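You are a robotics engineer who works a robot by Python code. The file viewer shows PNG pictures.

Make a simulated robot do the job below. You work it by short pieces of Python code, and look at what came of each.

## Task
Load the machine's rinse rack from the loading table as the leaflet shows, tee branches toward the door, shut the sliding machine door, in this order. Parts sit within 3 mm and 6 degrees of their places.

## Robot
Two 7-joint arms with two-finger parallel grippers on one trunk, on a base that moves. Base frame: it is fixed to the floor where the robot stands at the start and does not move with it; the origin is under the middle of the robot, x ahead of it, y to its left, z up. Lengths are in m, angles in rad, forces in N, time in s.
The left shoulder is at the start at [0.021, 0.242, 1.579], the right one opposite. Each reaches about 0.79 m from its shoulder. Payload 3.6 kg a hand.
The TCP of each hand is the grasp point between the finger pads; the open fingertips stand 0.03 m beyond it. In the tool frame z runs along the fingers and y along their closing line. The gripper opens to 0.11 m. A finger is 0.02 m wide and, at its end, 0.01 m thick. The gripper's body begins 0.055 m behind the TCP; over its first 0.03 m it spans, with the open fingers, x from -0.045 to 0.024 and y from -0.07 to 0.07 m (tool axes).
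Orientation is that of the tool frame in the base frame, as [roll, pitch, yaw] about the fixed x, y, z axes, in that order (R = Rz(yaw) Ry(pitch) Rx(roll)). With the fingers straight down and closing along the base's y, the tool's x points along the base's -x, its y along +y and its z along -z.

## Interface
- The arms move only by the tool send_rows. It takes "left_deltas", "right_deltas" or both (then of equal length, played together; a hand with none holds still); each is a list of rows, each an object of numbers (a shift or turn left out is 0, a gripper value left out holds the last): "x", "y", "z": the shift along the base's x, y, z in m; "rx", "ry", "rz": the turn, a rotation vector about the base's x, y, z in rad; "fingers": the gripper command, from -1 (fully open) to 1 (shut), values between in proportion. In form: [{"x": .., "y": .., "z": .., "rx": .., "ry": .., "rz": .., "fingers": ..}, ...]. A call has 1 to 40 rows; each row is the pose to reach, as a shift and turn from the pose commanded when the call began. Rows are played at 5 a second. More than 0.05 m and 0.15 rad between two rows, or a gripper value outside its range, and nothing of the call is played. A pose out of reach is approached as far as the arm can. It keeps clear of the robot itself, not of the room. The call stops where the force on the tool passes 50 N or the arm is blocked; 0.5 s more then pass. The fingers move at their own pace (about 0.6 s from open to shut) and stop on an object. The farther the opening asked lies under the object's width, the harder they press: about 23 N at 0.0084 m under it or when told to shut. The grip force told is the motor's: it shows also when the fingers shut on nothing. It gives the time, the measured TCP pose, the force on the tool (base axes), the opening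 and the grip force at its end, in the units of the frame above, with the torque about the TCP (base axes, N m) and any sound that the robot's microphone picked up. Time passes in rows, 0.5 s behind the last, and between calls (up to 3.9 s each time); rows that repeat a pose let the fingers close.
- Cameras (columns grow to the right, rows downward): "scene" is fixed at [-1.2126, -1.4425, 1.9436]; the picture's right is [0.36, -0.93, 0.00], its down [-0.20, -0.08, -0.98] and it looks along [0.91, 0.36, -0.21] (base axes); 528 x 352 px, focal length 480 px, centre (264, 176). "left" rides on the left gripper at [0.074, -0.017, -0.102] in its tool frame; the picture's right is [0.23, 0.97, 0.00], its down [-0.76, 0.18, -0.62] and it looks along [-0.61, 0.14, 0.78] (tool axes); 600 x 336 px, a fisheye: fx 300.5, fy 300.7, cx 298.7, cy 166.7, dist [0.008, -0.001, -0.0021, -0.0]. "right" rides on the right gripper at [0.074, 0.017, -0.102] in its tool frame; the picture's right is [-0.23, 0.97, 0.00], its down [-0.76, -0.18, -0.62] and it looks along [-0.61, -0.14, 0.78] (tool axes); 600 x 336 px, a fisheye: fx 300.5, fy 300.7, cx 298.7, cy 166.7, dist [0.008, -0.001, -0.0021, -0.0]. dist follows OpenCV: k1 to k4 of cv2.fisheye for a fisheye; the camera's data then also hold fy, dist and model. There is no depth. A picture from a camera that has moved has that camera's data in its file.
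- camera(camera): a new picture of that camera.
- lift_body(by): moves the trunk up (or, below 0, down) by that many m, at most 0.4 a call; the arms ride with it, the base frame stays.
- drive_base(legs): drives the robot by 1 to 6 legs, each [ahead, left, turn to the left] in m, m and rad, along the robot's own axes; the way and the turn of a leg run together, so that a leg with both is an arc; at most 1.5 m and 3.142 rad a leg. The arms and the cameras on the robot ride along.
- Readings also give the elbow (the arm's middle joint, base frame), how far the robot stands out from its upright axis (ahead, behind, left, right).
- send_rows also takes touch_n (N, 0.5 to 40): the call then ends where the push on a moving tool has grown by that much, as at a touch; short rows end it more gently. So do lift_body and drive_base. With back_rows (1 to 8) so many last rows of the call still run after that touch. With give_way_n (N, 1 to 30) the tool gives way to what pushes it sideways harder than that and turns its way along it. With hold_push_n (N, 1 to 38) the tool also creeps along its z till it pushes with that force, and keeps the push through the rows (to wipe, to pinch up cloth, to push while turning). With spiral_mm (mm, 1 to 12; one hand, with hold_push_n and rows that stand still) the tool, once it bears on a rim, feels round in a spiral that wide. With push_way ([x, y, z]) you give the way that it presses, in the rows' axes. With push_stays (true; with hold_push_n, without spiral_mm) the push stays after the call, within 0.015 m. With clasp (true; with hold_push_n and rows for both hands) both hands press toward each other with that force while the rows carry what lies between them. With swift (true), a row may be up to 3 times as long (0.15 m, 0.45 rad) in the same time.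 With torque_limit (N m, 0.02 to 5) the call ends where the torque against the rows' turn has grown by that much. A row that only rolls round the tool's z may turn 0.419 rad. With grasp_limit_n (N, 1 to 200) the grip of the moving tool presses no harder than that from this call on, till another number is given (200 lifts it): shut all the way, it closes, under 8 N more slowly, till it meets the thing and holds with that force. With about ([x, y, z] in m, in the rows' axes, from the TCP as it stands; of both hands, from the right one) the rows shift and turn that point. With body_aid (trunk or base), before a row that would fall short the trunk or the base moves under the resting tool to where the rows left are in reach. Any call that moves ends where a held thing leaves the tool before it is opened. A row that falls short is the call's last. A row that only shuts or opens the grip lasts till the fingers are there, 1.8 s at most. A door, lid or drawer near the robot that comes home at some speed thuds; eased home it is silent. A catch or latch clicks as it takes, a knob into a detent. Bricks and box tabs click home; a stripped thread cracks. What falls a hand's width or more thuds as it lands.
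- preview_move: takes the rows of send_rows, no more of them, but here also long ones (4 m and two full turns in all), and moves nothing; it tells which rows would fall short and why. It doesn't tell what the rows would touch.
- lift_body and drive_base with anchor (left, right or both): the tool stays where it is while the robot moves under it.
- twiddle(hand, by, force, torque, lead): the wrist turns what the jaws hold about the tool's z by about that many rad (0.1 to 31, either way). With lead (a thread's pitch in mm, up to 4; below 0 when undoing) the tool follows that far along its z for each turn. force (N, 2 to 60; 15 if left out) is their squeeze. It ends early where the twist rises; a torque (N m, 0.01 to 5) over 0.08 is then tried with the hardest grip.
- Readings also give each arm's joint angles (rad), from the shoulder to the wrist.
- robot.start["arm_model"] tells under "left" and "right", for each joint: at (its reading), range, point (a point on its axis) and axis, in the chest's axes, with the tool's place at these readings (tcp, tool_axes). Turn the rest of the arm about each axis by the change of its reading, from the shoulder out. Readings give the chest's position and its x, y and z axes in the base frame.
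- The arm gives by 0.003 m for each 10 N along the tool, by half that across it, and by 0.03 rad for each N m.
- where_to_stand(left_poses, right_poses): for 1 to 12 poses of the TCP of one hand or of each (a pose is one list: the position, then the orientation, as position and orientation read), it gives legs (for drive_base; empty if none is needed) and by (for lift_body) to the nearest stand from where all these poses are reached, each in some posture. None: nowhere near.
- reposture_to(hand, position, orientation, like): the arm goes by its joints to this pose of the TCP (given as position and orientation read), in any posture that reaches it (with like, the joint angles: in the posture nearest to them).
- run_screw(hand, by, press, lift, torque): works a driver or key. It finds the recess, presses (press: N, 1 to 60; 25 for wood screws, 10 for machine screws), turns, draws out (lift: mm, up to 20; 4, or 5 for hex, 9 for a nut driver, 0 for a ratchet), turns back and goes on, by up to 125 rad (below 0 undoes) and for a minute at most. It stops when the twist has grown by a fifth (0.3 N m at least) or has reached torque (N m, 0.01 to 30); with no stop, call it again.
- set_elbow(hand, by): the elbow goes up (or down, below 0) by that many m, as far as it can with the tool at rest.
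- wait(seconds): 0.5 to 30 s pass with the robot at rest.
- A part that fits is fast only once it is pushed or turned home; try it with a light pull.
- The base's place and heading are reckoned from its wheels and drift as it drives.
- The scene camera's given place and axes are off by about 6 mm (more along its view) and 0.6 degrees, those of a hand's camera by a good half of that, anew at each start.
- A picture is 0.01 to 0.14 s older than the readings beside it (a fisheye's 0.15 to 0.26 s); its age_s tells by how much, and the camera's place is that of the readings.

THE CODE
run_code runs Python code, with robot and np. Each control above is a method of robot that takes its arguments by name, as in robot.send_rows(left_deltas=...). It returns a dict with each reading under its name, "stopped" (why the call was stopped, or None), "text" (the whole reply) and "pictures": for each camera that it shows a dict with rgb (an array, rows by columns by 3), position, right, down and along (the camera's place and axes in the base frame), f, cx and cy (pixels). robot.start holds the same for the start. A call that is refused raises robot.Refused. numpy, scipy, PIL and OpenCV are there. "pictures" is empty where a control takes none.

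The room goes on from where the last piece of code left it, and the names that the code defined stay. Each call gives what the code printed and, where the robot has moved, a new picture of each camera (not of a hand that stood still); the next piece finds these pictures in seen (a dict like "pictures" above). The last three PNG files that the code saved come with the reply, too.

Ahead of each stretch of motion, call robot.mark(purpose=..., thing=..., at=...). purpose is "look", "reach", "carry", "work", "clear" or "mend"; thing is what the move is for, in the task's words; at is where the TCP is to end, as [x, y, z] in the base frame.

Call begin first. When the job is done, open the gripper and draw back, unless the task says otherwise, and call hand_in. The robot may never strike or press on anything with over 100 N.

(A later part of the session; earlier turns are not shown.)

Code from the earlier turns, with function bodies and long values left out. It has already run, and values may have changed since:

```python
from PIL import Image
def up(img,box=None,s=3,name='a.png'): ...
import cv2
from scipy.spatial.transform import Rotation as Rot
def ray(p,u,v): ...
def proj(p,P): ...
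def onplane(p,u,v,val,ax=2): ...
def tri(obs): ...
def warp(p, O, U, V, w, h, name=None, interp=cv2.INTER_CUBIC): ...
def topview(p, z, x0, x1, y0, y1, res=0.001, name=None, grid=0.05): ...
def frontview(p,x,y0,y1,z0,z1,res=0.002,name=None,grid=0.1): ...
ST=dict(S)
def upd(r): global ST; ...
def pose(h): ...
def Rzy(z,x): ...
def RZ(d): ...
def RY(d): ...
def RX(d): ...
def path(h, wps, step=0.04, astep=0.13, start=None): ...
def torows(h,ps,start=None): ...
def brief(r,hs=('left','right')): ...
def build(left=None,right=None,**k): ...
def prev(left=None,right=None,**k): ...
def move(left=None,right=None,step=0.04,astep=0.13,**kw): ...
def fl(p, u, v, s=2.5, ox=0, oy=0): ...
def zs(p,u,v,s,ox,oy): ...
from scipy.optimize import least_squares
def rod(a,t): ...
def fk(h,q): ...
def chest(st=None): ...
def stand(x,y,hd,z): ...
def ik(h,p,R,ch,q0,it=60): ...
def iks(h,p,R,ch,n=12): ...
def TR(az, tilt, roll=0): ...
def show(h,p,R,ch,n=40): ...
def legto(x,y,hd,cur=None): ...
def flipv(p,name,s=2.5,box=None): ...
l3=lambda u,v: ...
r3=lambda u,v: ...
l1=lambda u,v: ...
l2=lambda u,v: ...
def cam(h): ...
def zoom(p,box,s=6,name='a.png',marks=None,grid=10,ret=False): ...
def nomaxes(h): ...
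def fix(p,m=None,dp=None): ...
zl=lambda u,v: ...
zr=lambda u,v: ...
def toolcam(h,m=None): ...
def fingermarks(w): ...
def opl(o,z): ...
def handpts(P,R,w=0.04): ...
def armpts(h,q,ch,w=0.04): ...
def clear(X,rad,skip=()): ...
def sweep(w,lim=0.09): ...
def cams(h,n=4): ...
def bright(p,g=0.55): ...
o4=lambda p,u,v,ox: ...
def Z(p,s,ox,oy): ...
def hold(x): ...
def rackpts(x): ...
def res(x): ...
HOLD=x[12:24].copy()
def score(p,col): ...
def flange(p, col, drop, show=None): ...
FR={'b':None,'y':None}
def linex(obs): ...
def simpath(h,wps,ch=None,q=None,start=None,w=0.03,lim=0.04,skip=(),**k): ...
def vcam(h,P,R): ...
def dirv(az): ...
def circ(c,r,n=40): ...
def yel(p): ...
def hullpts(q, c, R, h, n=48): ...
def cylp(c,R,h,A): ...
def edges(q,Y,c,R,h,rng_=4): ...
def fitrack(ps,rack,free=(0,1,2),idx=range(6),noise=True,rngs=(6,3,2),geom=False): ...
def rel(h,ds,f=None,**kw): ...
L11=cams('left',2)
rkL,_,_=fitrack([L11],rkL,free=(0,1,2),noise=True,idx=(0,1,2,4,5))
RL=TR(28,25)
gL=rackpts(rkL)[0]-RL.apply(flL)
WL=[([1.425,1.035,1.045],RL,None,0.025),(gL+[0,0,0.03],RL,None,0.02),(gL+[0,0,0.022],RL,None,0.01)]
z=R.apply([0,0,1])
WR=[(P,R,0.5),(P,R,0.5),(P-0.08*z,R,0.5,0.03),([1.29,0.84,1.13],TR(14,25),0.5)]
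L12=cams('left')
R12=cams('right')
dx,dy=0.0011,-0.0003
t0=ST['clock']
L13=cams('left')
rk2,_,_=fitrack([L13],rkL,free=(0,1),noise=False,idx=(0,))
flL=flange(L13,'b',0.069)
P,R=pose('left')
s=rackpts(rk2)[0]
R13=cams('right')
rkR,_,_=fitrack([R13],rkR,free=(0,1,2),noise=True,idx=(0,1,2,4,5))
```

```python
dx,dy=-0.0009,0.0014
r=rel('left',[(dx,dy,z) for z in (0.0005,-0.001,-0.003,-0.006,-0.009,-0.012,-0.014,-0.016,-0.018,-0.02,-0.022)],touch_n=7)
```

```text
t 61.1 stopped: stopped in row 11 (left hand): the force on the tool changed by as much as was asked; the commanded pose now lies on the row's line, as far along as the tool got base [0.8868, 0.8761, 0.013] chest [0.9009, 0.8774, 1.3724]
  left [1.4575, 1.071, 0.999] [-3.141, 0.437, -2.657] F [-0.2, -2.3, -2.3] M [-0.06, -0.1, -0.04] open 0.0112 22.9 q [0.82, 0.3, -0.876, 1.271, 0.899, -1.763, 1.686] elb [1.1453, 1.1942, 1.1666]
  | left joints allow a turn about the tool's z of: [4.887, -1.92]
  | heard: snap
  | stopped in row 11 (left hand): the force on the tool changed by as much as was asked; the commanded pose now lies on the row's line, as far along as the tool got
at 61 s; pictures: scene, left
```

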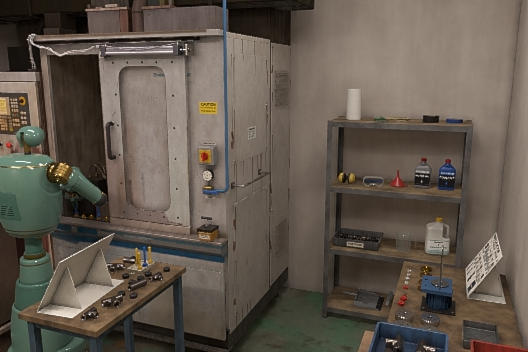

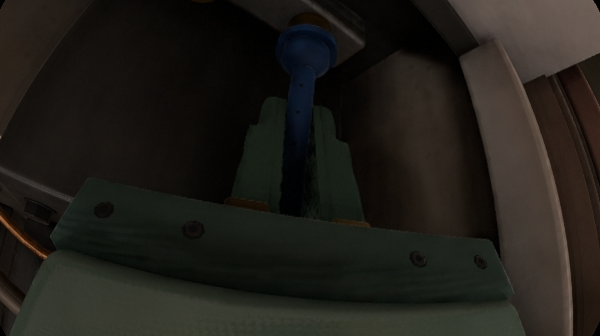

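```python
def path(h,wps,step=0.04,astep=0.13,start=None,ease=True):
    p,R=start or pose(h); segs=[]
    for w in wps:
        q=p if w[0] is None else np.array(w[0],float); Q=R if w[1] is None else w[1]
        f=w[2] if len(w)>2 else None; st=w[3] if len(w)>3 else step
        rv=(Q*R.inv()).as_rotvec(); Ln=max(np.linalg.norm(q-p),np.linalg.norm(rv)*st/astep)
        segs.append((p,R,q,rv,f,st,Ln)); p,R=q,Q
    out=[]
    for k,(p,R,q,rv,f,st,Ln) in enumerate(segs):
        if Ln<1e-6: out.append((q,R,f)); continue
        if k==len(segs)-1 and ease:
            steps=[];s=min(0.004,st)
            while sum(steps)<Ln: steps.append(s); s=min(st,s*2.4)
            ts=np.cumsum(steps[::-1])/sum(steps)
        else:
            n=int(np.ceil(Ln/st)); ts=np.arange(1,n+1)/n
        out+=[(p+(q-p)*t,Rot.from_rotvec(rv*t)*R,f) for t in ts]
    return out
def rf(a,l,z):
    x0,y0,h0=ST['robot x, y, heading']; return np.array([x0+a*np.cos(h0)-l*np.sin(h0),y0+a*np.sin(h0)+l*np.cos(h0),z])
def hd(): return np.degrees(ST['robot x, y, heading'][2])
P,R=pose('left'); z=R.apply([0,0,1])
WL=[(P,R,0.5),(P,R,0.5),(P-0.075*z+[0,-0.003,0],R,0.5,0.03),([1.36,1.02,1.10],TR(20,25),0.5),(rf(0.40,0.18,1.10),TR(hd()-10,25),0.5)]
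WR=[(rf(0.385,0.0,1.11),TR(hd()+26,25),0.5)]
simpath('left',WL)
robot.mark(purpose='clear',thing='blue lance',at=list(rf(0.40,0.18,1.10)))
move(WL,[(None,None)]*9+WR)
legs=sweep([(0.71,0.85,-58),(0.80,0.64,-87)])
```

```text
left err 0.0002 q [ 0.51  0.61 -0.67  2.26  1.36 -2.25  1.56] elb [1.06 1.29 1.14] {'wallL': (0.025, 37, 0), 'fixture': (0.036, 25, 0), 'jamb': (0.008, 38, 0)}
t 64.8 stopped: None base [0.8867, 0.876, 0.013] chest [0.9006, 0.8781, 1.3725]
  left [1.2851, 1.0653, 1.102] [-3.14, 0.44, 2.983] F [0.9, 0.3, 0.8] M [0.05, 0.0, 0.01] open 0.0273 0.0 q [0.508, 0.627, -0.668, 2.269, 1.37, -2.232, 1.562] elb [1.0564, 1.2906, 1.1454]
  right [1.27, 0.8812, 1.1098] [-3.139, 0.435, -2.676] F [-0.3, 0.1, 0.3] M [0.02, -0.01, 0.0] open 0.0272 0.0 q [0.744, 0.215, -1.03, 2.073, 1.365, -2.349, 1.679] elb [1.1385, 0.5976, 1.1422]
  | left joints allow a turn about the tool's z of: [4.712, -1.92]
  | right joints allow a turn about the tool's z of: [1.571, -4.712]
{'L:door': (0.053, 7), 'L:wallL': (0.083, 37), 'L:ctrl': (0.047, 37), 'L:jamb': (0.057, 37), 'R:leaf': (0.073, 25)}
at 65 s; pictures: scene, right, left
```

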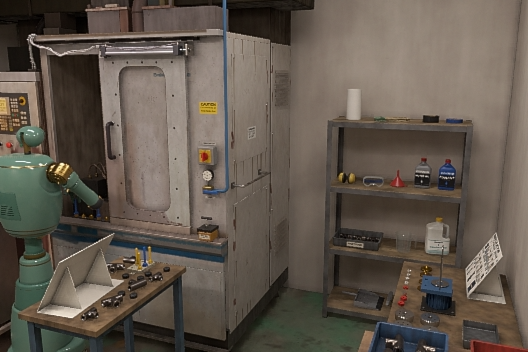

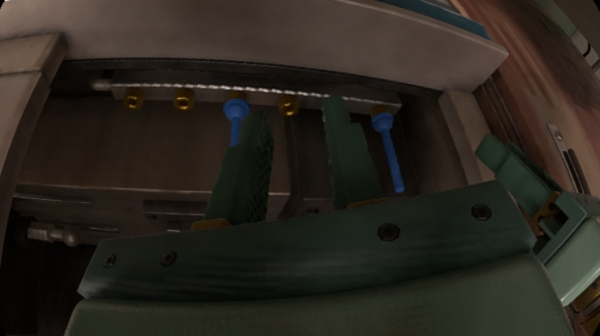

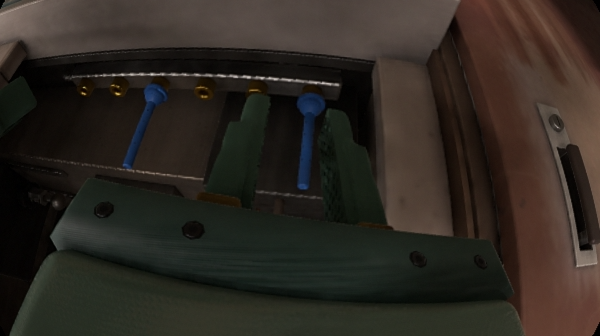

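```python
robot.mark(purpose='reach',thing='yellow lances',at=[0.966,0.093,0.95])
r=upd(robot.drive_base(legs=legs)); brief(r)
La=cams('left');Ra=cams('right')
H=hold(HOLD); mk=[H[k] for k in H]
zoom(fix(La),(140,0,340,160),5,'l.png',marks=mk); zoom(fix(Ra),(240,0,440,160),5,'r.png',marks=mk)
```

```text
t 70.5 stopped: None base [0.8022, 0.6448, -1.502] chest [0.8048, 0.6329, 1.3718]
  left [1.0096, 0.2583, 1.1019] [-3.139, 0.433, 1.463] F [0.8, -0.1, 0.5] M [0.03, -0.02, 0.02] open 0.0273 0.0 q [0.517, 0.625, -0.672, 2.264, 1.384, -2.241, 1.571] elb [1.2224, 0.4976, 1.1432]
  right [0.8273, 0.2651, 1.1099] [-3.139, 0.436, 2.087] F [-0.3, 1.6, 0.4] M [0.01, -0.02, 0.0] open 0.0272 0.0 q [0.744, 0.215, -1.03, 2.075, 1.365, -2.349, 1.679] elb [0.5407, 0.3793, 1.1454]
at 71 s; pictures: scene, right, left, l.png, r.png
```

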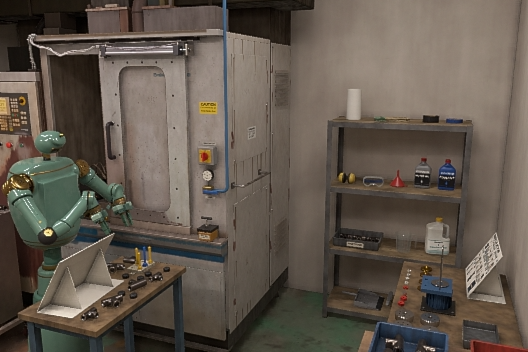

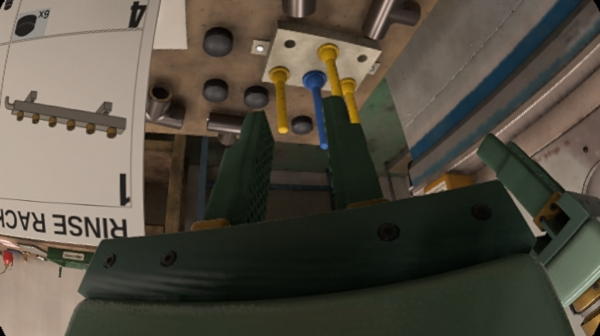

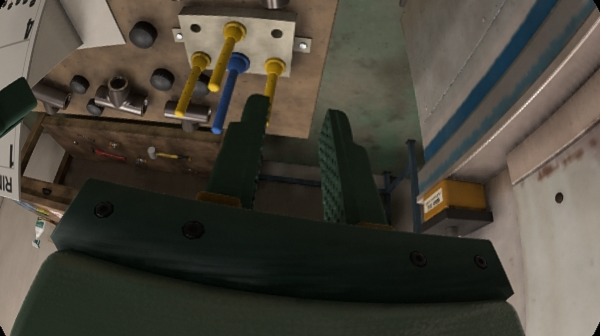

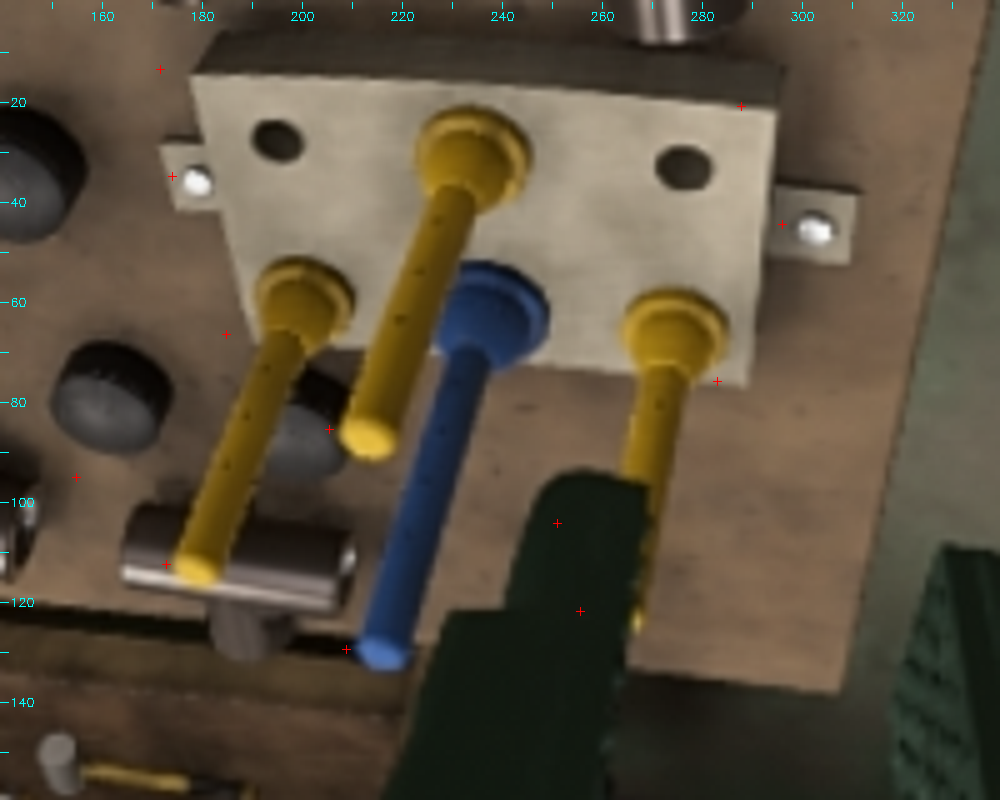

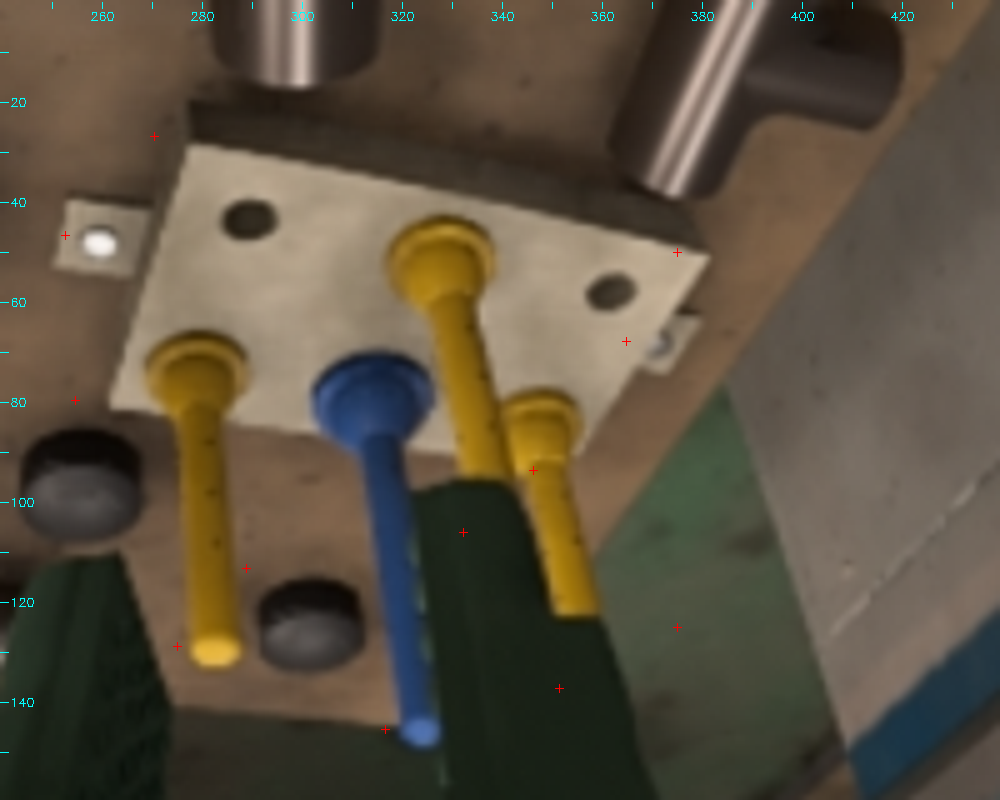

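```python
def fithold(p,obs,s,ox,oy):
    q=fix(p)
    def f(x):
        H=hold(np.r_[x,HOLD[3:]]); return np.concatenate([proj(q,H[k])-zs(0,u,v,s,ox,oy)[1:] for k,(u,v) in obs.items()])
    so=least_squares(f,HOLD[:3],x_scale=0.001); print(so.x,np.round(so.fun,1)); return hold(np.r_[so.x,HOLD[3:]])
HL=fithold(La,{'c1':(777,111),'c2':(191,74),'c4':(748,386),'y2':(368,439),'y6':(198,570),'b5':(384,655)},5,140,0)
HR=fithold(Ra,{'c1':(711,258),'c2':(188,143),'c3':(108,407),'y6':(215,651),'b5':(421,732)},5,240,0)
def approach(h,xy,az,zg=0.95):
    g=np.r_[xy[:2],zg]; R=TR(az,25); z=R.apply([0,0,1])
    W=[(g-0.075*z,R,0.5),(g,R,0.5,0.022)]; simpath(h,W)
    move(**{h:W}); p=cams(h,2)
    zoom(fix(p),(220,0,380,230),3,h[0]+'.png',marks=[np.array([pose(h)[0]+[0,0,t] for t in (-0.07,-0.035,0,0.03)])]); return p
robot.mark(purpose='reach',thing='yellow lance',at=[*HL['y4'][:2],0.95])
Lb=approach('left',HL['y4'],-100); print(flange(Lb,'y',pose('left')[0][2]-0.8798))
```

```text
[0.9248 0.1184 0.0036] [-0.1  0.2 -0.1  0.   0.1  0.1  0.1 -0.6  0.2  0.2 -0.2  0.1]
[0.9257 0.1196 0.0083] [-0.9 -0.2  0.3  0.2  0.1 -0.3  0.1 -0.1  0.3 -0.1]
left err 0.0003 q [ 0.7   0.26 -0.79  1.23  0.85 -1.4   0.78] elb [1.12 0.43 1.14] {}
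t 72.8 stopped: None base [0.8022, 0.6449, -1.502] chest [0.805, 0.6324, 1.3717]
  left [0.9748, 0.0906, 0.9525] [3.138, 0.433, 1.397] F [-0.9, 0.0, 0.2] M [-0.01, -0.01, 0.03] open 0.0273 0.1 q [0.702, 0.258, -0.798, 1.229, 0.859, -1.405, 0.794] elb [1.1212, 0.4262, 1.1398]
  | left joints allow a turn about the tool's z of: [4.189, -2.618]
flange free [ 0.9303 -3.2977 15.1246] 0.18 fixed [ 0.9303 -3.2977] 0.18
[0.0277 0.0012 0.0673]
at 73 s; pictures: scene, left, l.png
```

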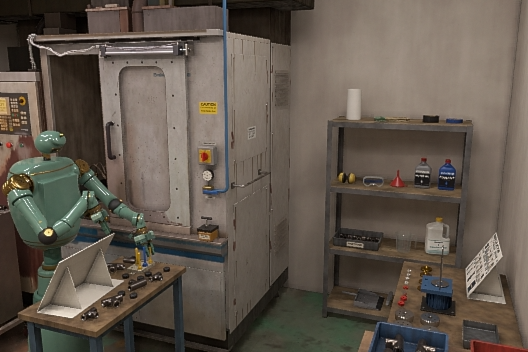

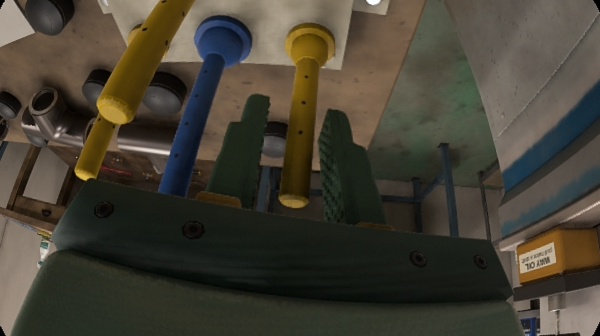

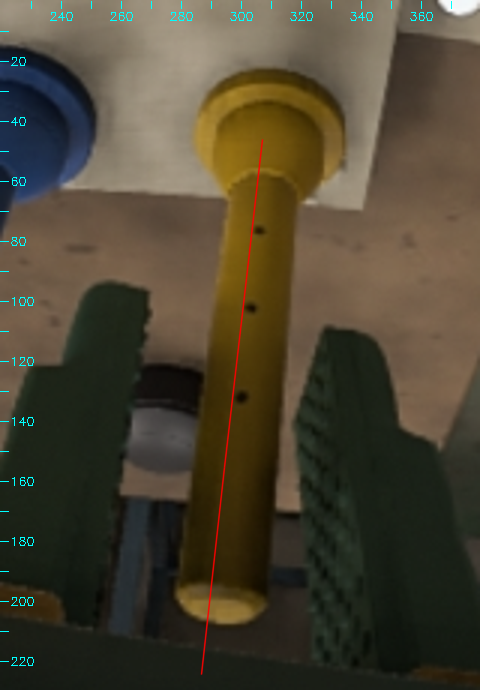

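```python
def flange(p,col,drop,show=None):
    q=fix(p);P=p['tcp'][0];z=P[2]-drop; res=0.0002;n=300
    img=warp({**q,'rgb':p.get('f32',p['rgb']).astype(np.float32)},[P[0]-n/2*res,P[1]-n/2*res,z],[res,0,0],[0,res,0],n,n)
    a=cv2.GaussianBlur(img,(0,0),1.5); S_=(a[...,2]-a[...,0]) if col=='b' else (a[...,0]+a[...,1])/2-a[...,2]
    if col=='y': S_=S_/(0.5*a.mean(-1)+20)
    S_=S_.astype(np.float32); d=q['position'][:2]-P[:2]; a0=np.arctan2(d[1],d[0]); pts=[]
    for an in a0+np.radians(np.linspace(-72,72,37)):
        rr=np.arange(0.008,0.0225,0.0001); xy=np.outer(rr,[np.cos(an),np.sin(an)])
        v=cv2.remap(S_,(xy[:,0]/res+n/2).astype(np.float32)[None],(xy[:,1]/res+n/2).astype(np.float32)[None],cv2.INTER_LINEAR)[0]
        g=np.convolve(v,[1,1,1,1,0,-1,-1,-1,-1],'same'); g[:5]=0;g[-5:]=0
        pts.append(xy[np.argmin(g)])
    pts=np.array(pts)
    def fit(R0=None):
        s=least_squares(lambda c:np.linalg.norm(pts-c[:2],axis=1)-(R0 or c[2]),[0,0,0.015],loss='soft_l1',f_scale=0.0002); return s.x,np.median(np.abs(s.fun))
    c,e=fit(); c2,e2=fit(FR.get(col))
    print('flange free',c*1000,round(e*1000,2),'fixed',c2[:2]*1000,round(e2*1000,2))
    if show:
        im=np.clip(255*(np.clip(img,0,255)/255)**0.6,0,255).astype(np.uint8).copy()
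        for t in pts: cv2.circle(im,tuple((t/res+n/2).astype(int)),1,(255,0,0),-1)
        Image.fromarray(im).save(show)
    return p['tcp'][1].inv().apply([c2[0],c2[1],-drop])
DROP={}
def grip_lift(h,shift,endp,endR):
    P,R=pose(h)
    move(**{h:[(P+shift,R,0.5),(None,None,1.0),(None,None,1.0),(None,None,1.0)]})
    if not 0.008<ST[h+'_opening']<0.014: return False
    P,R=pose(h); DROP[h]=P[2]-0.8798; bk=-R.apply([0,0,1])*[1,1,0]
    robot.mark(purpose='carry',thing='lance',at=list(endp))
    move(**{h:[(P+[0,0,0.028],R,None,0.012),(P+[0,0,0.115]+bk*0.02,R),(endp,endR)]}); return True
P,R=pose('left')
ok=grip_lift('left',R.apply([0,0.0013,0])+[0,0,-0.002],rf(0.41,0.17,1.12),TR(hd()-5,25))
Lc=cams('left'); print(DROP,flange(Lc,'y',DROP['left'],'a.png'))
if ok:
    robot.mark(purpose='reach',thing='yellow lance',at=[*HR['y6'][:2],0.95])
    Rb=approach('right',(HR['y6']+HL['y6'])/2,-62); print(flange(Rb,'y',pose('right')[0][2]-0.8798))
```

```text
t 73.9 stopped: None base [0.8022, 0.6449, -1.502] chest [0.8049, 0.6325, 1.3718]
  left [0.9757, 0.0919, 0.95] [3.139, 0.435, 1.397] F [-0.5, -0.1, 1.0] M [-0.01, 0.0, 0.04] open 0.0109 23.3 q [0.698, 0.262, -0.798, 1.229, 0.857, -1.395, 0.787] elb [1.1218, 0.4249, 1.1395]
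  | left joints allow a turn about the tool's z of: [4.189, -2.618]
t 76.8 stopped: None base [0.8022, 0.6449, -1.502] chest [0.8051, 0.6327, 1.3718]
  left [1.0015, 0.2483, 1.1189] [3.141, 0.441, 1.553] F [-0.4, 0.7, 0.2] M [0.01, 0.02, 0.01] open 0.0109 23.0 q [0.579, 0.552, -0.677, 2.244, 1.468, -2.414, 1.765] elb [1.2071, 0.4754, 1.1442]
  | left joints allow a turn about the tool's z of: [4.712, -1.396]
flange free [-0.4972  1.6913 13.1186] 0.17 fixed [-0.4972  1.6913] 0.17
{'left': np.float64(0.07019999999999993)} [ 0.0315 -0.0006  0.0628]
right err 0.0002 q [ 0.88 -0.09 -1.05  0.87  0.84 -1.24  0.78] elb [0.63 0.36 1.18] {'leaf': (0.023, 30, 2)}
t 79.2 stopped: None base [0.8022, 0.6449, -1.502] chest [0.8052, 0.6324, 1.3717]
  right [0.8771, 0.0921, 0.9497] [-3.139, 0.434, 2.055] F [-0.1, -0.1, 0.1] M [-0.01, 0.0, 0.0] open 0.0272 0.0 q [0.885, -0.091, -1.059, 0.857, 0.841, -1.248, 0.789] elb [0.636, 0.3627, 1.1757]
  | right joints allow a turn about the tool's z of: [2.443, -4.014]
flange free [ 0.256   1.7144 13.3709] 0.07 fixed [0.256  1.7144] 0.07
[0.0307 0.0012 0.0628]
at 79 s; pictures: scene, right, left, a.png, r.png
```

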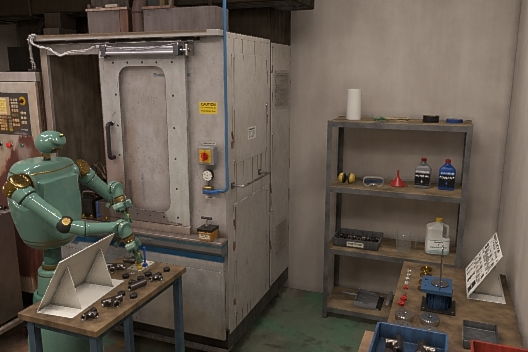

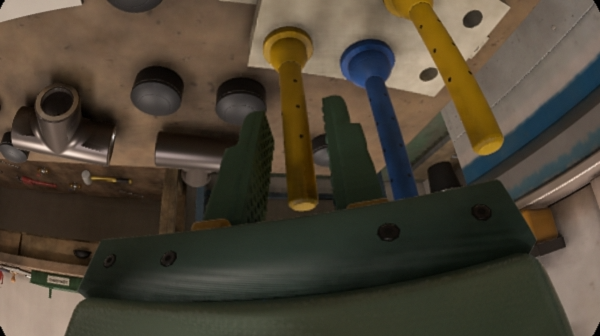

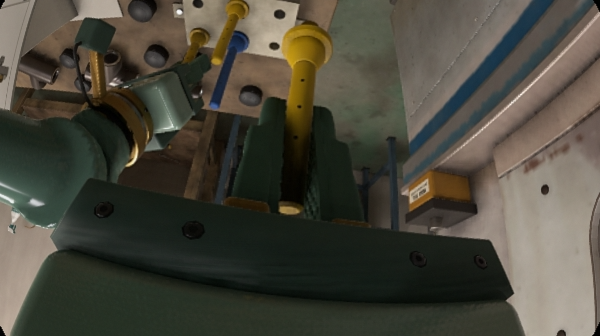

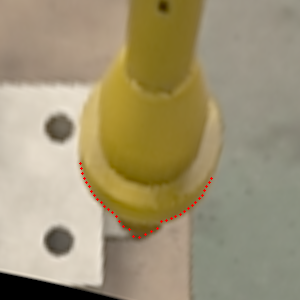

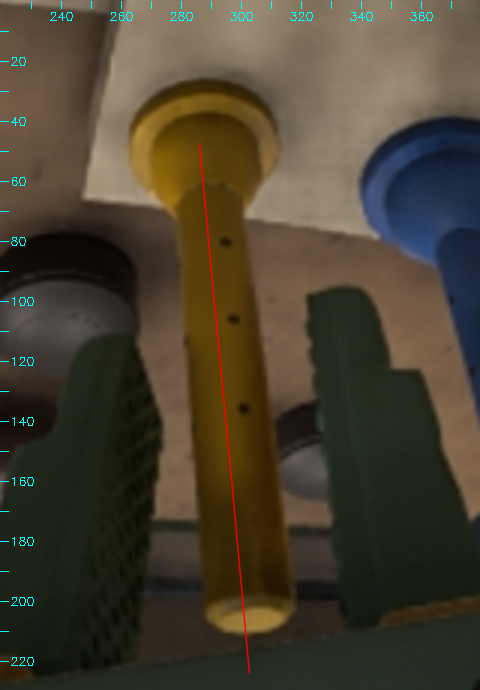

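```python
import inspect
FR['y']=0.0135
def flange(p,col,drop,show=None):
    q=fix(p);P=p['tcp'][0];z=P[2]-drop; res=0.0002;n=300
    img=warp({**q,'rgb':p.get('f32',p['rgb']).astype(np.float32)},[P[0]-n/2*res,P[1]-n/2*res,z],[res,0,0],[0,res,0],n,n)
    a=cv2.GaussianBlur(img,(0,0),1.5); S_=(a[...,2]-a[...,0]) if col=='b' else (a[...,0]+a[...,1])/2-a[...,2]
    if col=='y': S_=S_/(0.5*a.mean(-1)+20)
    S_=S_.astype(np.float32); d=q['position'][:2]-P[:2]; a0=np.arctan2(d[1],d[0]); pts=[]
    angs=np.linspace(-72,72,37) if col=='b' else np.r_[np.linspace(-80,-26,18),np.linspace(26,80,18)]
    for an in a0+np.radians(angs):
        rr=np.arange(FR[col]-0.004,FR[col]+0.0045,0.0001); xy=np.outer(rr,[np.cos(an),np.sin(an)])
        v=cv2.remap(S_,(xy[:,0]/res+n/2).astype(np.float32)[None],(xy[:,1]/res+n/2).astype(np.float32)[None],cv2.INTER_LINEAR)[0]
        g=np.convolve(v,[1,1,1,1,0,-1,-1,-1,-1],'same'); g[:5]=0;g[-5:]=0
        pts.append(xy[np.argmin(g)])
    pts=np.array(pts)
    def fit(R0=None):
        s=least_squares(lambda c:np.linalg.norm(pts-c[:2],axis=1)-(R0 or c[2]),[0,0,0.015],loss='soft_l1',f_scale=0.0002); return s.x,np.median(np.abs(s.fun))
    c,e=fit(); c2,e2=fit(FR.get(col))
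    print('flange free',c*1000,round(e*1000,2),'fixed',c2[:2]*1000,round(e2*1000,2))
    if show:
        im=np.clip(255*(np.clip(img,0,255)/255)**0.6,0,255).astype(np.uint8).copy()
        for t in pts: cv2.circle(im,tuple((t/res+n/2).astype(int)),1,(255,0,0),-1)
        Image.fromarray(im).save(show)
    return p['tcp'][1].inv().apply([c2[0],c2[1],-drop])
P,R=pose('right')
ok=grip_lift('right',R.apply([0,0.0013,0]),rf(0.395,-0.03,1.13),TR(hd()+14,25))
FLG={h:flange(cams(h),'y',DROP[h]) for h in ('left','right')}; print(FLG,DROP)
legs=sweep([(0.71,0.85,-58),(0.89,0.885,0)])
if ok:
    robot.mark(purpose='carry',thing='yellow lances',at=[1.46,1.003,1.0])
    r=upd(robot.drive_base(legs=legs)); brief(r)
    La=cams('left');Ra=cams('right')
    rkL,_,_=fitrack([La],rkL,idx=(1,2,4,5),rngs=(10,6,3,2));rkR,_,_=fitrack([Ra],rkR,idx=(1,2,4,5),rngs=(10,6,3,2))
    a=zoom(bright(fix(La)),(0,0,400,130),3,marks=[circ(s,0.0126) for s in rackpts(rkL)],ret=True);b=zoom(bright(fix(Ra)),(100,0,500,130),3,marks=[circ(s,0.0126) for s in rackpts(rkR)],ret=True)
    Image.fromarray(np.vstack([a,b])).save('a.png')
```

```text
t 80.7 stopped: None base [0.8022, 0.6449, -1.502] chest [0.805, 0.6326, 1.3718]
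  right [0.8755, 0.0914, 0.9512] [-3.139, 0.434, 2.055] F [-0.5, 0.3, 0.0] M [0.0, -0.01, 0.02] open 0.0112 23.2 q [0.883, -0.091, -1.058, 0.86, 0.843, -1.251, 0.791] elb [0.6324, 0.3592, 1.1761]
  | right joints allow a turn about the tool's z of: [2.443, -4.014]
t 83.9 stopped: None base [0.8022, 0.6449, -1.502] chest [0.8055, 0.6326, 1.3709]
  right [0.8013, 0.2499, 1.1302] [3.138, 0.439, 1.89] F [-0.2, -0.1, 0.8] M [-0.01, -0.01, -0.02] open 0.0112 23.5 q [0.819, 0.264, -1.025, 2.105, 1.508, -2.484, 1.974] elb [0.5219, 0.3652, 1.1604]
  | right joints allow a turn about the tool's z of: [1.047, -4.887]
flange free [-0.565   0.9361 13.6256] 0.07 fixed [-0.5919  1.1254] 0.06
flange free [-0.3621 -0.3432 14.2777] 0.11 fixed [-0.4955  0.7885] 0.23
{'left': array([ 0.0308, -0.0005,  0.0631]), 'right': array([ 0.0312, -0.0005,  0.0642])} {'left': np.float64(0.07019999999999993), 'right': np.float64(0.07140000000000002)}
{'L:door': (0.067, 7), 'L:wallL': (0.075, 37), 'L:ctrl': (0.047, 37), 'L:jamb': (0.045, 37), 'R:leaf': (0.062, 25)}
t 88.5 stopped: None base [0.8942, 0.8826, 0.021] chest [0.9043, 0.8809, 1.3705]
  left [1.2973, 1.059, 1.1183] [-3.14, 0.435, 3.078] F [-1.1, -0.6, 0.4] M [0.0, 0.0, 0.01] open 0.0109 23.3 q [0.585, 0.552, -0.679, 2.238, 1.48, -2.417, 1.766] elb [1.0819, 1.2752, 1.1434]
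  right [1.2865, 0.8591, 1.13] [3.136, 0.435, -2.872] F [0.3, 0.1, -0.7] M [0.0, 0.0, -0.01] open 0.0112 23.0 q [0.819, 0.264, -1.023, 2.105, 1.508, -2.48, 1.97] elb [1.1562, 0.5872, 1.1614]
rack [1.4595 0.9078 0.0212 0.0681 0.9297] geom [0.0126 0.0184] n [(0, 1, 32), (0, 2, 33), (0, 4, 25), (0, 5, 25)] mad px 0.33071725497806403
[[-0.      0.      0.0006  0.0014 -0.0007  0.    ]]
rack [1.4603 0.9079 0.0229 0.0681 0.9297] geom [0.0126 0.0184] n [(0, 1, 31), (0, 2, 30), (0, 4, 30), (0, 5, 27)] mad px 0.3071175102521722
[[ 0.     -0.     -0.0009  0.0004  0.0009 -0.    ]]
at 89 s; pictures: scene, right, left, a.png
```

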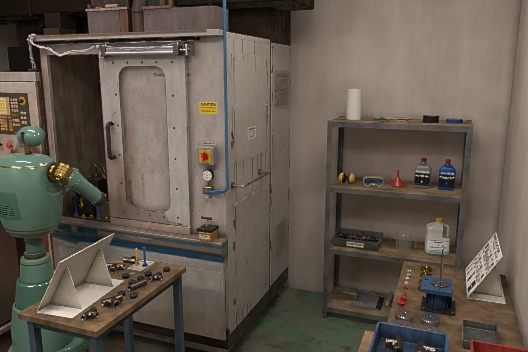

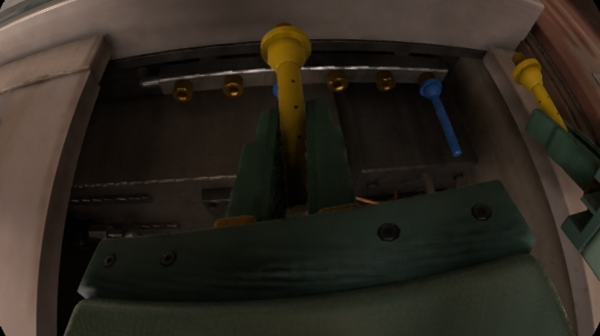

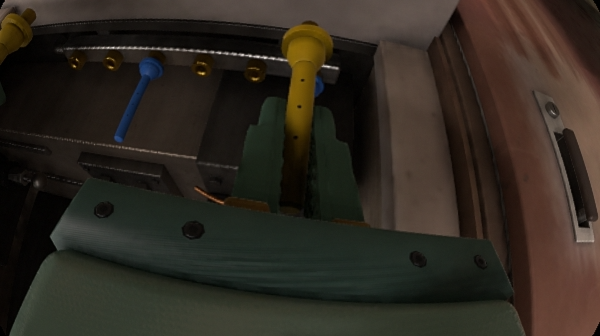

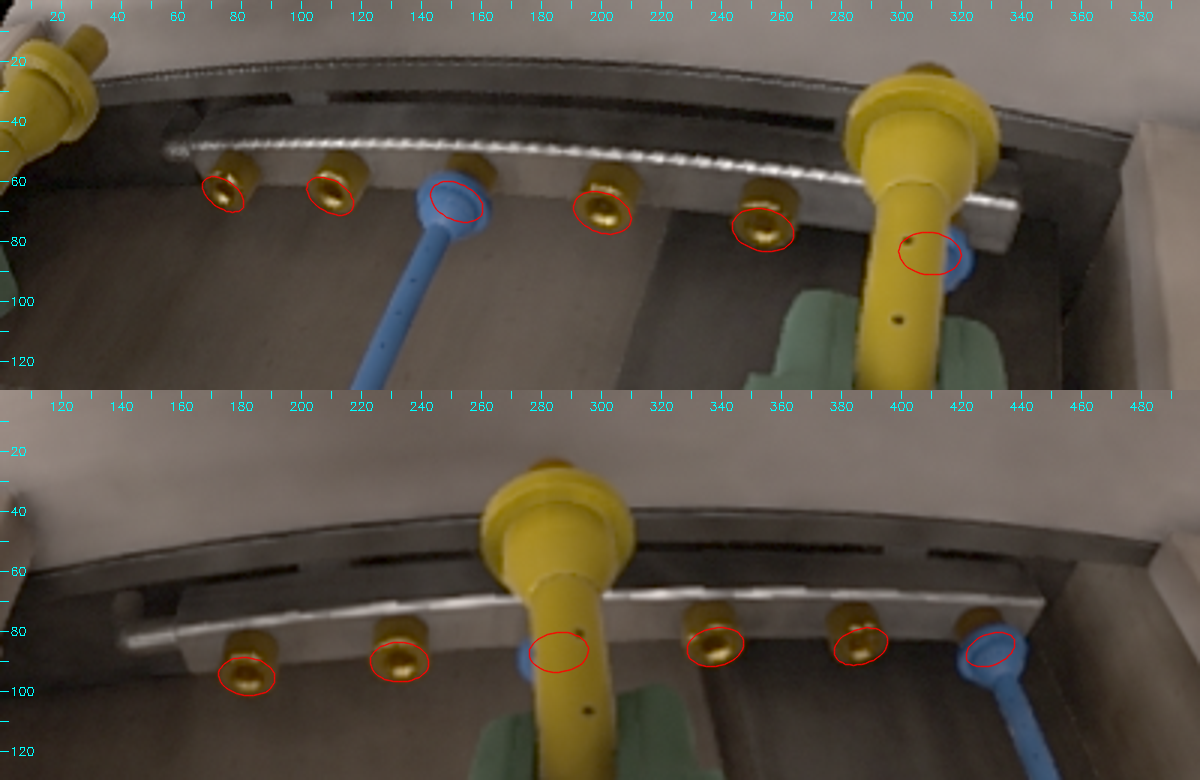

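```python
def hoverw(h,rk,i,az):
    R=TR(az,25); g=rackpts(rk)[i]-R.apply(FLG[h]); return [(g+[0,0,0.045]-0.035*dirv(az),R,None,0.04),(g+[0,0,0.022],R,None,0.02)]
def check(h,rk,i,col,idx):
    p=cams(h); rk2,_,_=fitrack([p],rk,idx=idx); rk3,_,_=fitrack([p],rk,idx=idx,noise=False); fl_=flange(p,col,DROP[h]); P,R=pose(h)
    F=P+R.apply(fl_); o=rackpts(rk2)[i]-F; print(h,'offset',o,rackpts(rk3)[i]-F,'earlier',rackpts(rk)[i]-F,fl_)
    s=rackpts(rk3)[i]
    return o,rk2,zoom(bright(fix(p)),(240,0,360,90),5,marks=[circ(s,0.0126),circ(s-[0,0,o[2]],FR[col])],ret=True)
WL=hoverw('left',rkL,1,3);WR=hoverw('right',rkR,4,8)
simpath('left',WL);simpath('right',WR)
move(WL,WR)
oL,rkL,a=check('left',rkL,1,'y',(2,4,5));oR,rkR,b=check('right',rkR,4,'y',(1,2,5))
Image.fromarray(np.hstack([a,b])).save('a.png')
```

```text
left err 0.0002 q [ 0.79  0.21 -0.79  1.34  0.89 -1.74  1.26] elb [1.14 1.17 1.16] {'jamb': (0.022, 37, 1)}
right err 0.0002 q [ 0.85  0.21 -0.9   1.31  0.96 -1.64  1.15] elb [1.17 0.6  1.17] {'door': (0.027, 13, 8), 'fixture': (0.037, 25, 8)}
t 91.3 stopped: None base [0.8941, 0.8825, 0.019] chest [0.903, 0.8816, 1.3714]
  left [1.4592, 1.0106, 1.0251] [-3.139, 0.436, -3.088] F [-0.6, -0.4, -0.2] M [-0.02, 0.02, -0.03] open 0.0109 23.2 q [0.794, 0.218, -0.798, 1.347, 0.911, -1.744, 1.264] elb [1.1447, 1.1733, 1.1557]
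  right [1.4603, 0.8059, 1.0227] [3.139, 0.441, -2.998] F [-1.2, -0.3, -0.7] M [0.02, -0.03, 0.02] open 0.0112 23.2 q [0.857, 0.215, -0.922, 1.316, 0.972, -1.641, 1.159] elb [1.1676, 0.6011, 1.1712]
  | left joints allow a turn about the tool's z of: [4.538, -2.269]
  | right joints allow a turn about the tool's z of: [2.269, -4.363]
rack [ 1.459   0.9077 -0.0217  0.0681  0.9297] geom [0.0126 0.0184] n [(0, 2, 14)] mad px 0.20602638475637974
[[ 0.     -0.     -0.0001  0.0002 -0.      0.    ]]
rack [1.4638 0.9079 0.1172 0.0681 0.9297] geom [0.0126 0.0184] n [(0, 2, 14)] mad px 0.2075499625914095
flange free [-1.5439 -0.8963 14.3221] 0.07 fixed [-2.8082 -1.0585] 0.29
left offset [ 0.0048  0.0003 -0.0252] [-0.0045 -0.0002 -0.0252] earlier [ 0.0009  0.0004 -0.0252] [ 0.0322 -0.0007  0.0624]
rack [1.4575 0.9087 0.021  0.0681 0.9297] geom [0.0126 0.0184] n [(0, 1, 22), (0, 2, 22), (0, 5, 32)] mad px 0.28555175113242653
[[-0.     -0.     -0.      0.0025 -0.0004 -0.    ]]
rack [1.4574 0.9083 0.0224 0.0681 0.9297] geom [0.0126 0.0184] n [(0, 1, 19), (0, 2, 21), (0, 5, 31)] mad px 0.25816932439642315
flange free [-0.6955 -0.2332 14.2023] 0.14 fixed [-1.807  -0.1508] 0.29
right offset [ 0.0012  0.0008 -0.0216] [ 0.0012  0.0004 -0.0216] earlier [ 0.0041  0.     -0.0216] [ 0.0321 -0.0001  0.0638]
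at 91 s; pictures: scene, right, left, a.png
```

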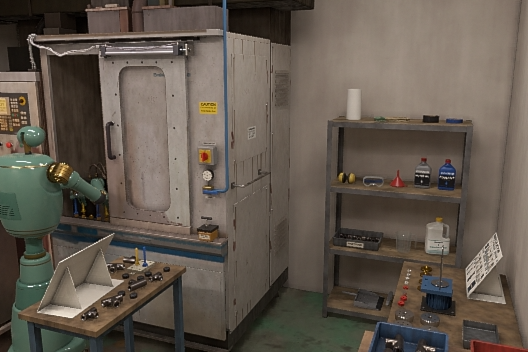

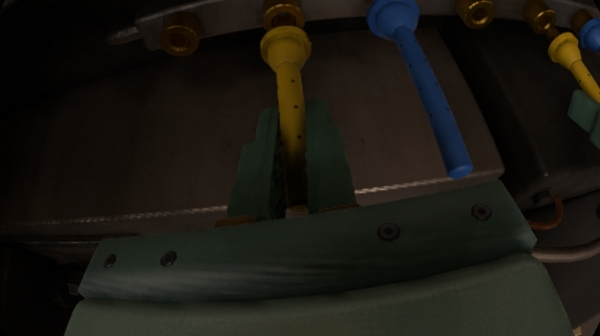

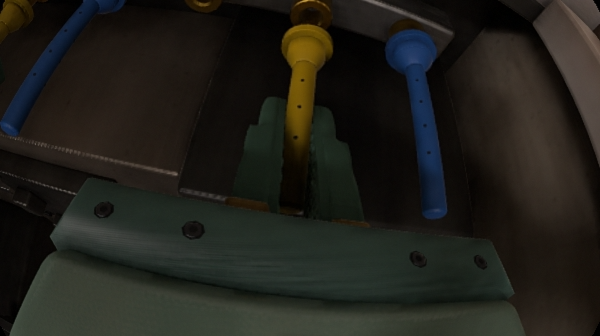

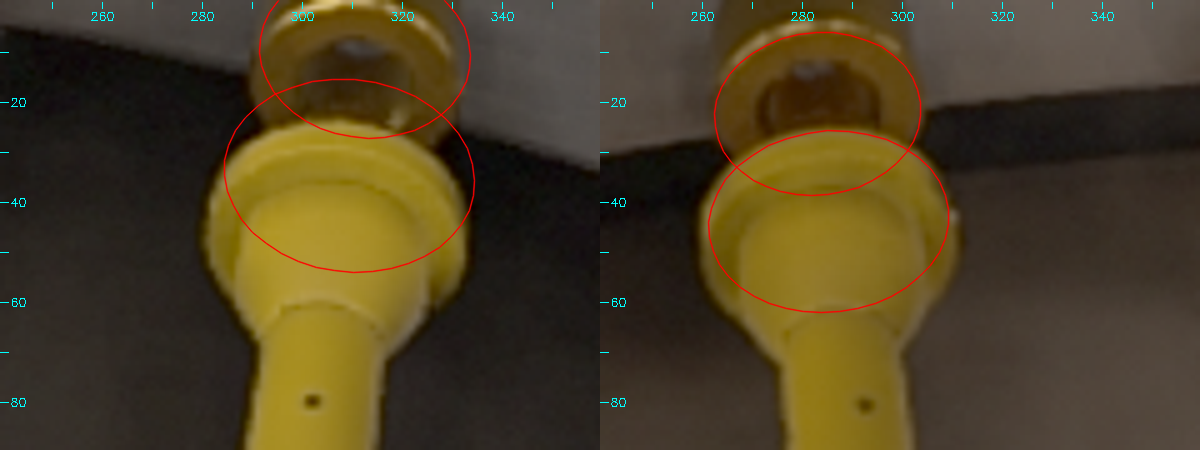

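```python
def check(h,rk,i,col,idx):
    p=cams(h); rk2,_,_=fitrack([p],rk,idx=idx,free=(0,1),rngs=(5,3,2)); P,R=pose(h)
    F=P+R.apply(FLG[h]); o=rackpts(rk2)[i]-F; print(h,'offset',o,'earlier',rackpts(rk)[i]-F)
    s=rackpts(rk2)[i]
    return o,rk2,zoom(bright(fix(p)),(240,0,360,90),5,marks=[circ(s,0.0126),circ(s,0.0065),circ(s-[0,0,o[2]],FR[col])],ret=True)
FLG['right']=np.array([0.0309,-0.0003,0.0641])
r0=np.array([1.4595,0.9078,0.0205,0.0681,0.9297])
oL,rkL,a=check('left',r0,1,'y',(1,2));oR,rkR,b=check('right',r0,4,'y',(1,2,5))
Image.fromarray(np.hstack([a,b])).save('a.png')
```

```text
rack [1.4605 0.9077 0.0205 0.0681 0.9297] geom [0.0126 0.0184] n [(0, 1, 13), (0, 2, 14)] mad px 0.19933435449296505
[[ 0.      0.     -0.      0.0001 -0.     -0.0001]]
left offset [ 0.0005 -0.0001 -0.0252] earlier [-0.0005  0.0001 -0.0252]
rack [1.4576 0.9088 0.0205 0.0681 0.9297] geom [0.0126 0.0184] n [(0, 1, 20), (0, 2, 21), (0, 5, 31)] mad px 0.30957439044606005
[[-0.     -0.      0.      0.003  -0.0004 -0.0005]]
right offset [-0.0001  0.001  -0.0218] earlier [ 0.0019 -0.     -0.0218]
at 91 s; pictures: a.png
```

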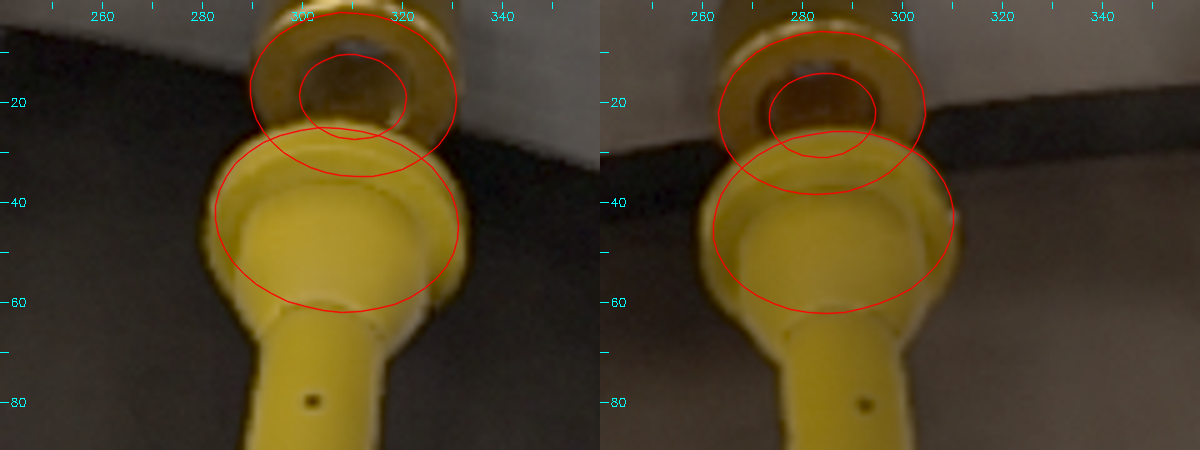

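```python
def push(h,o,extra=0.005,touch=7):
    d=-o[2]; zs_=[];t=0
    while t<d+extra-1e-6:
        t+=0.003 if (t<d-0.006) else 0.002; zs_.append(-min(t,d+extra))
    return rel(h,[(o[0],o[1],z) for z in zs_],touch_n=touch)
robot.mark(purpose='carry',thing='yellow lance',at=[*rackpts(rkL)[1][:2],1.0])
r1=push('left',np.r_[0,0,oL[2]])
robot.mark(purpose='carry',thing='yellow lance',at=[*rackpts(rkR)[4][:2],1.001])
r2=push('right',np.r_[-0.0002,0.0005,oR[2]])
```

```text
t 93.1 stopped: stopped in row 7 (left hand): the force on the tool changed by as much as was asked; the commanded pose now lies on the row's line, as far along as the tool got base [0.8941, 0.8825, 0.019] chest [0.9029, 0.8816, 1.3714]
  left [1.4587, 1.0087, 1.014] [-3.139, 0.434, -3.087] F [-0.2, -0.4, -0.6] M [0.0, 0.02, 0.01] open 0.0109 23.6 q [0.787, 0.213, -0.805, 1.323, 0.887, -1.703, 1.246] elb [1.1445, 1.1746, 1.1567]
  | left joints allow a turn about the tool's z of: [4.538, -2.269]
  | stopped in row 7 (left hand): the force on the tool changed by as much as was asked; the commanded pose now lies on the row's line, as far along as the tool got
t 96.1 stopped: stopped in row 11 (right hand): the force on the tool changed by as much as was asked; the commanded pose now lies on the row's line, as far along as the tool got base [0.8941, 0.8825, 0.019] chest [0.9028, 0.8816, 1.3713]
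  right [1.4604, 0.8061, 1.0025] [3.14, 0.437, -2.998] F [0.3, -0.6, -2.2] M [-0.04, 0.08, -0.03] open 0.0112 22.5 q [0.838, 0.206, -0.935, 1.269, 0.93, -1.571, 1.127] elb [1.163, 0.602, 1.1662]
  | right joints allow a turn about the tool's z of: [2.269, -4.363]
  | heard: snap
  | stopped in row 11 (right hand): the force on the tool changed by as much as was asked; the commanded pose now lies on the row's line, as far along as the tool got
at 96 s; pictures: scene, right, left
```

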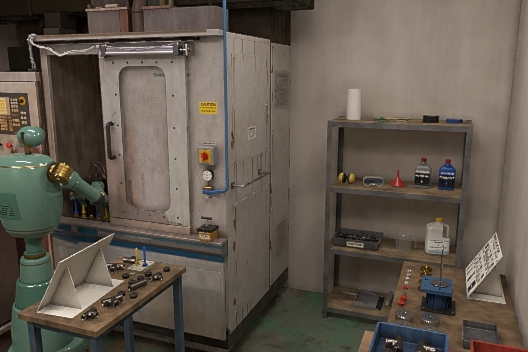

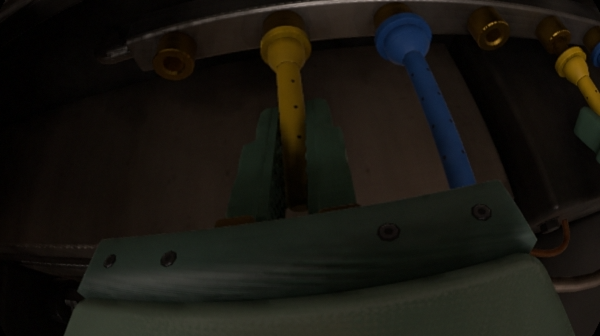

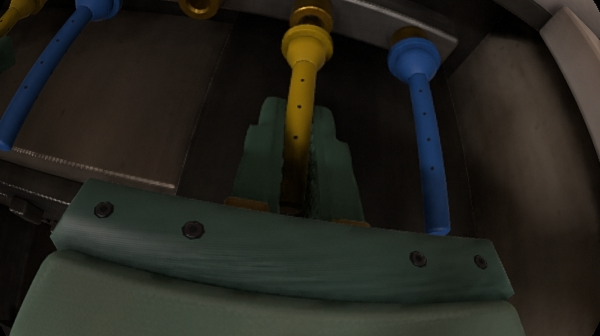

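```python
oL,rkL,a=check('left',rkL,1,'y',(1,2)); Image.fromarray(a).save('a.png')
print(ST['left_position'])
```

```text
rack [1.4588 0.9075 0.0205 0.0681 0.9297] geom [0.0126 0.0184] n [(0, 1, 13), (0, 2, 17)] mad px 0.43484605051505093
[[-0.     -0.     -0.0012  0.0003 -0.0001 -0.    ]]
left offset [-0.0014  0.0003 -0.0167] earlier [ 0.0003  0.0005 -0.0167]
[1.4594, 1.0102, 1.0166]
at 96 s; pictures: a.png
```

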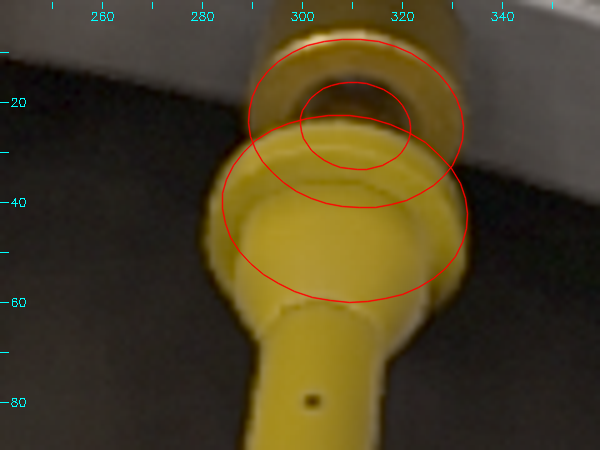

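```python
robot.mark(purpose='carry',thing='yellow lance',at=[*rackpts(rkL)[1][:2],1.0])
dx,dy=-0.0013,0.0006
r=rel('left',[(dx,dy,z) for z in (0.0005,-0.001,-0.003,-0.006,-0.009,-0.012,-0.014,-0.016,-0.018,-0.02,-0.022)],touch_n=7)
```

```text
t 98.8 stopped: stopped in row 11 (left hand): the force on the tool changed by as much as was asked; the commanded pose now lies on the row's line, as far along as the tool got base [0.894, 0.8825, 0.019] chest [0.903, 0.8816, 1.3713]
  left [1.4598, 1.01, 0.9996] [-3.139, 0.432, -3.088] F [-2.0, 0.5, -2.5] M [0.01, 0.02, 0.0] open 0.0109 22.9 q [0.775, 0.209, -0.815, 1.295, 0.86, -1.658, 1.229] elb [1.1415, 1.1737, 1.152]
  | left joints allow a turn about the tool's z of: [4.538, -2.269]
  | heard: snap
  | stopped in row 11 (left hand): the force on the tool changed by as much as was asked; the commanded pose now lies on the row's line, as far along as the tool got
at 99 s; pictures: scene, left
```

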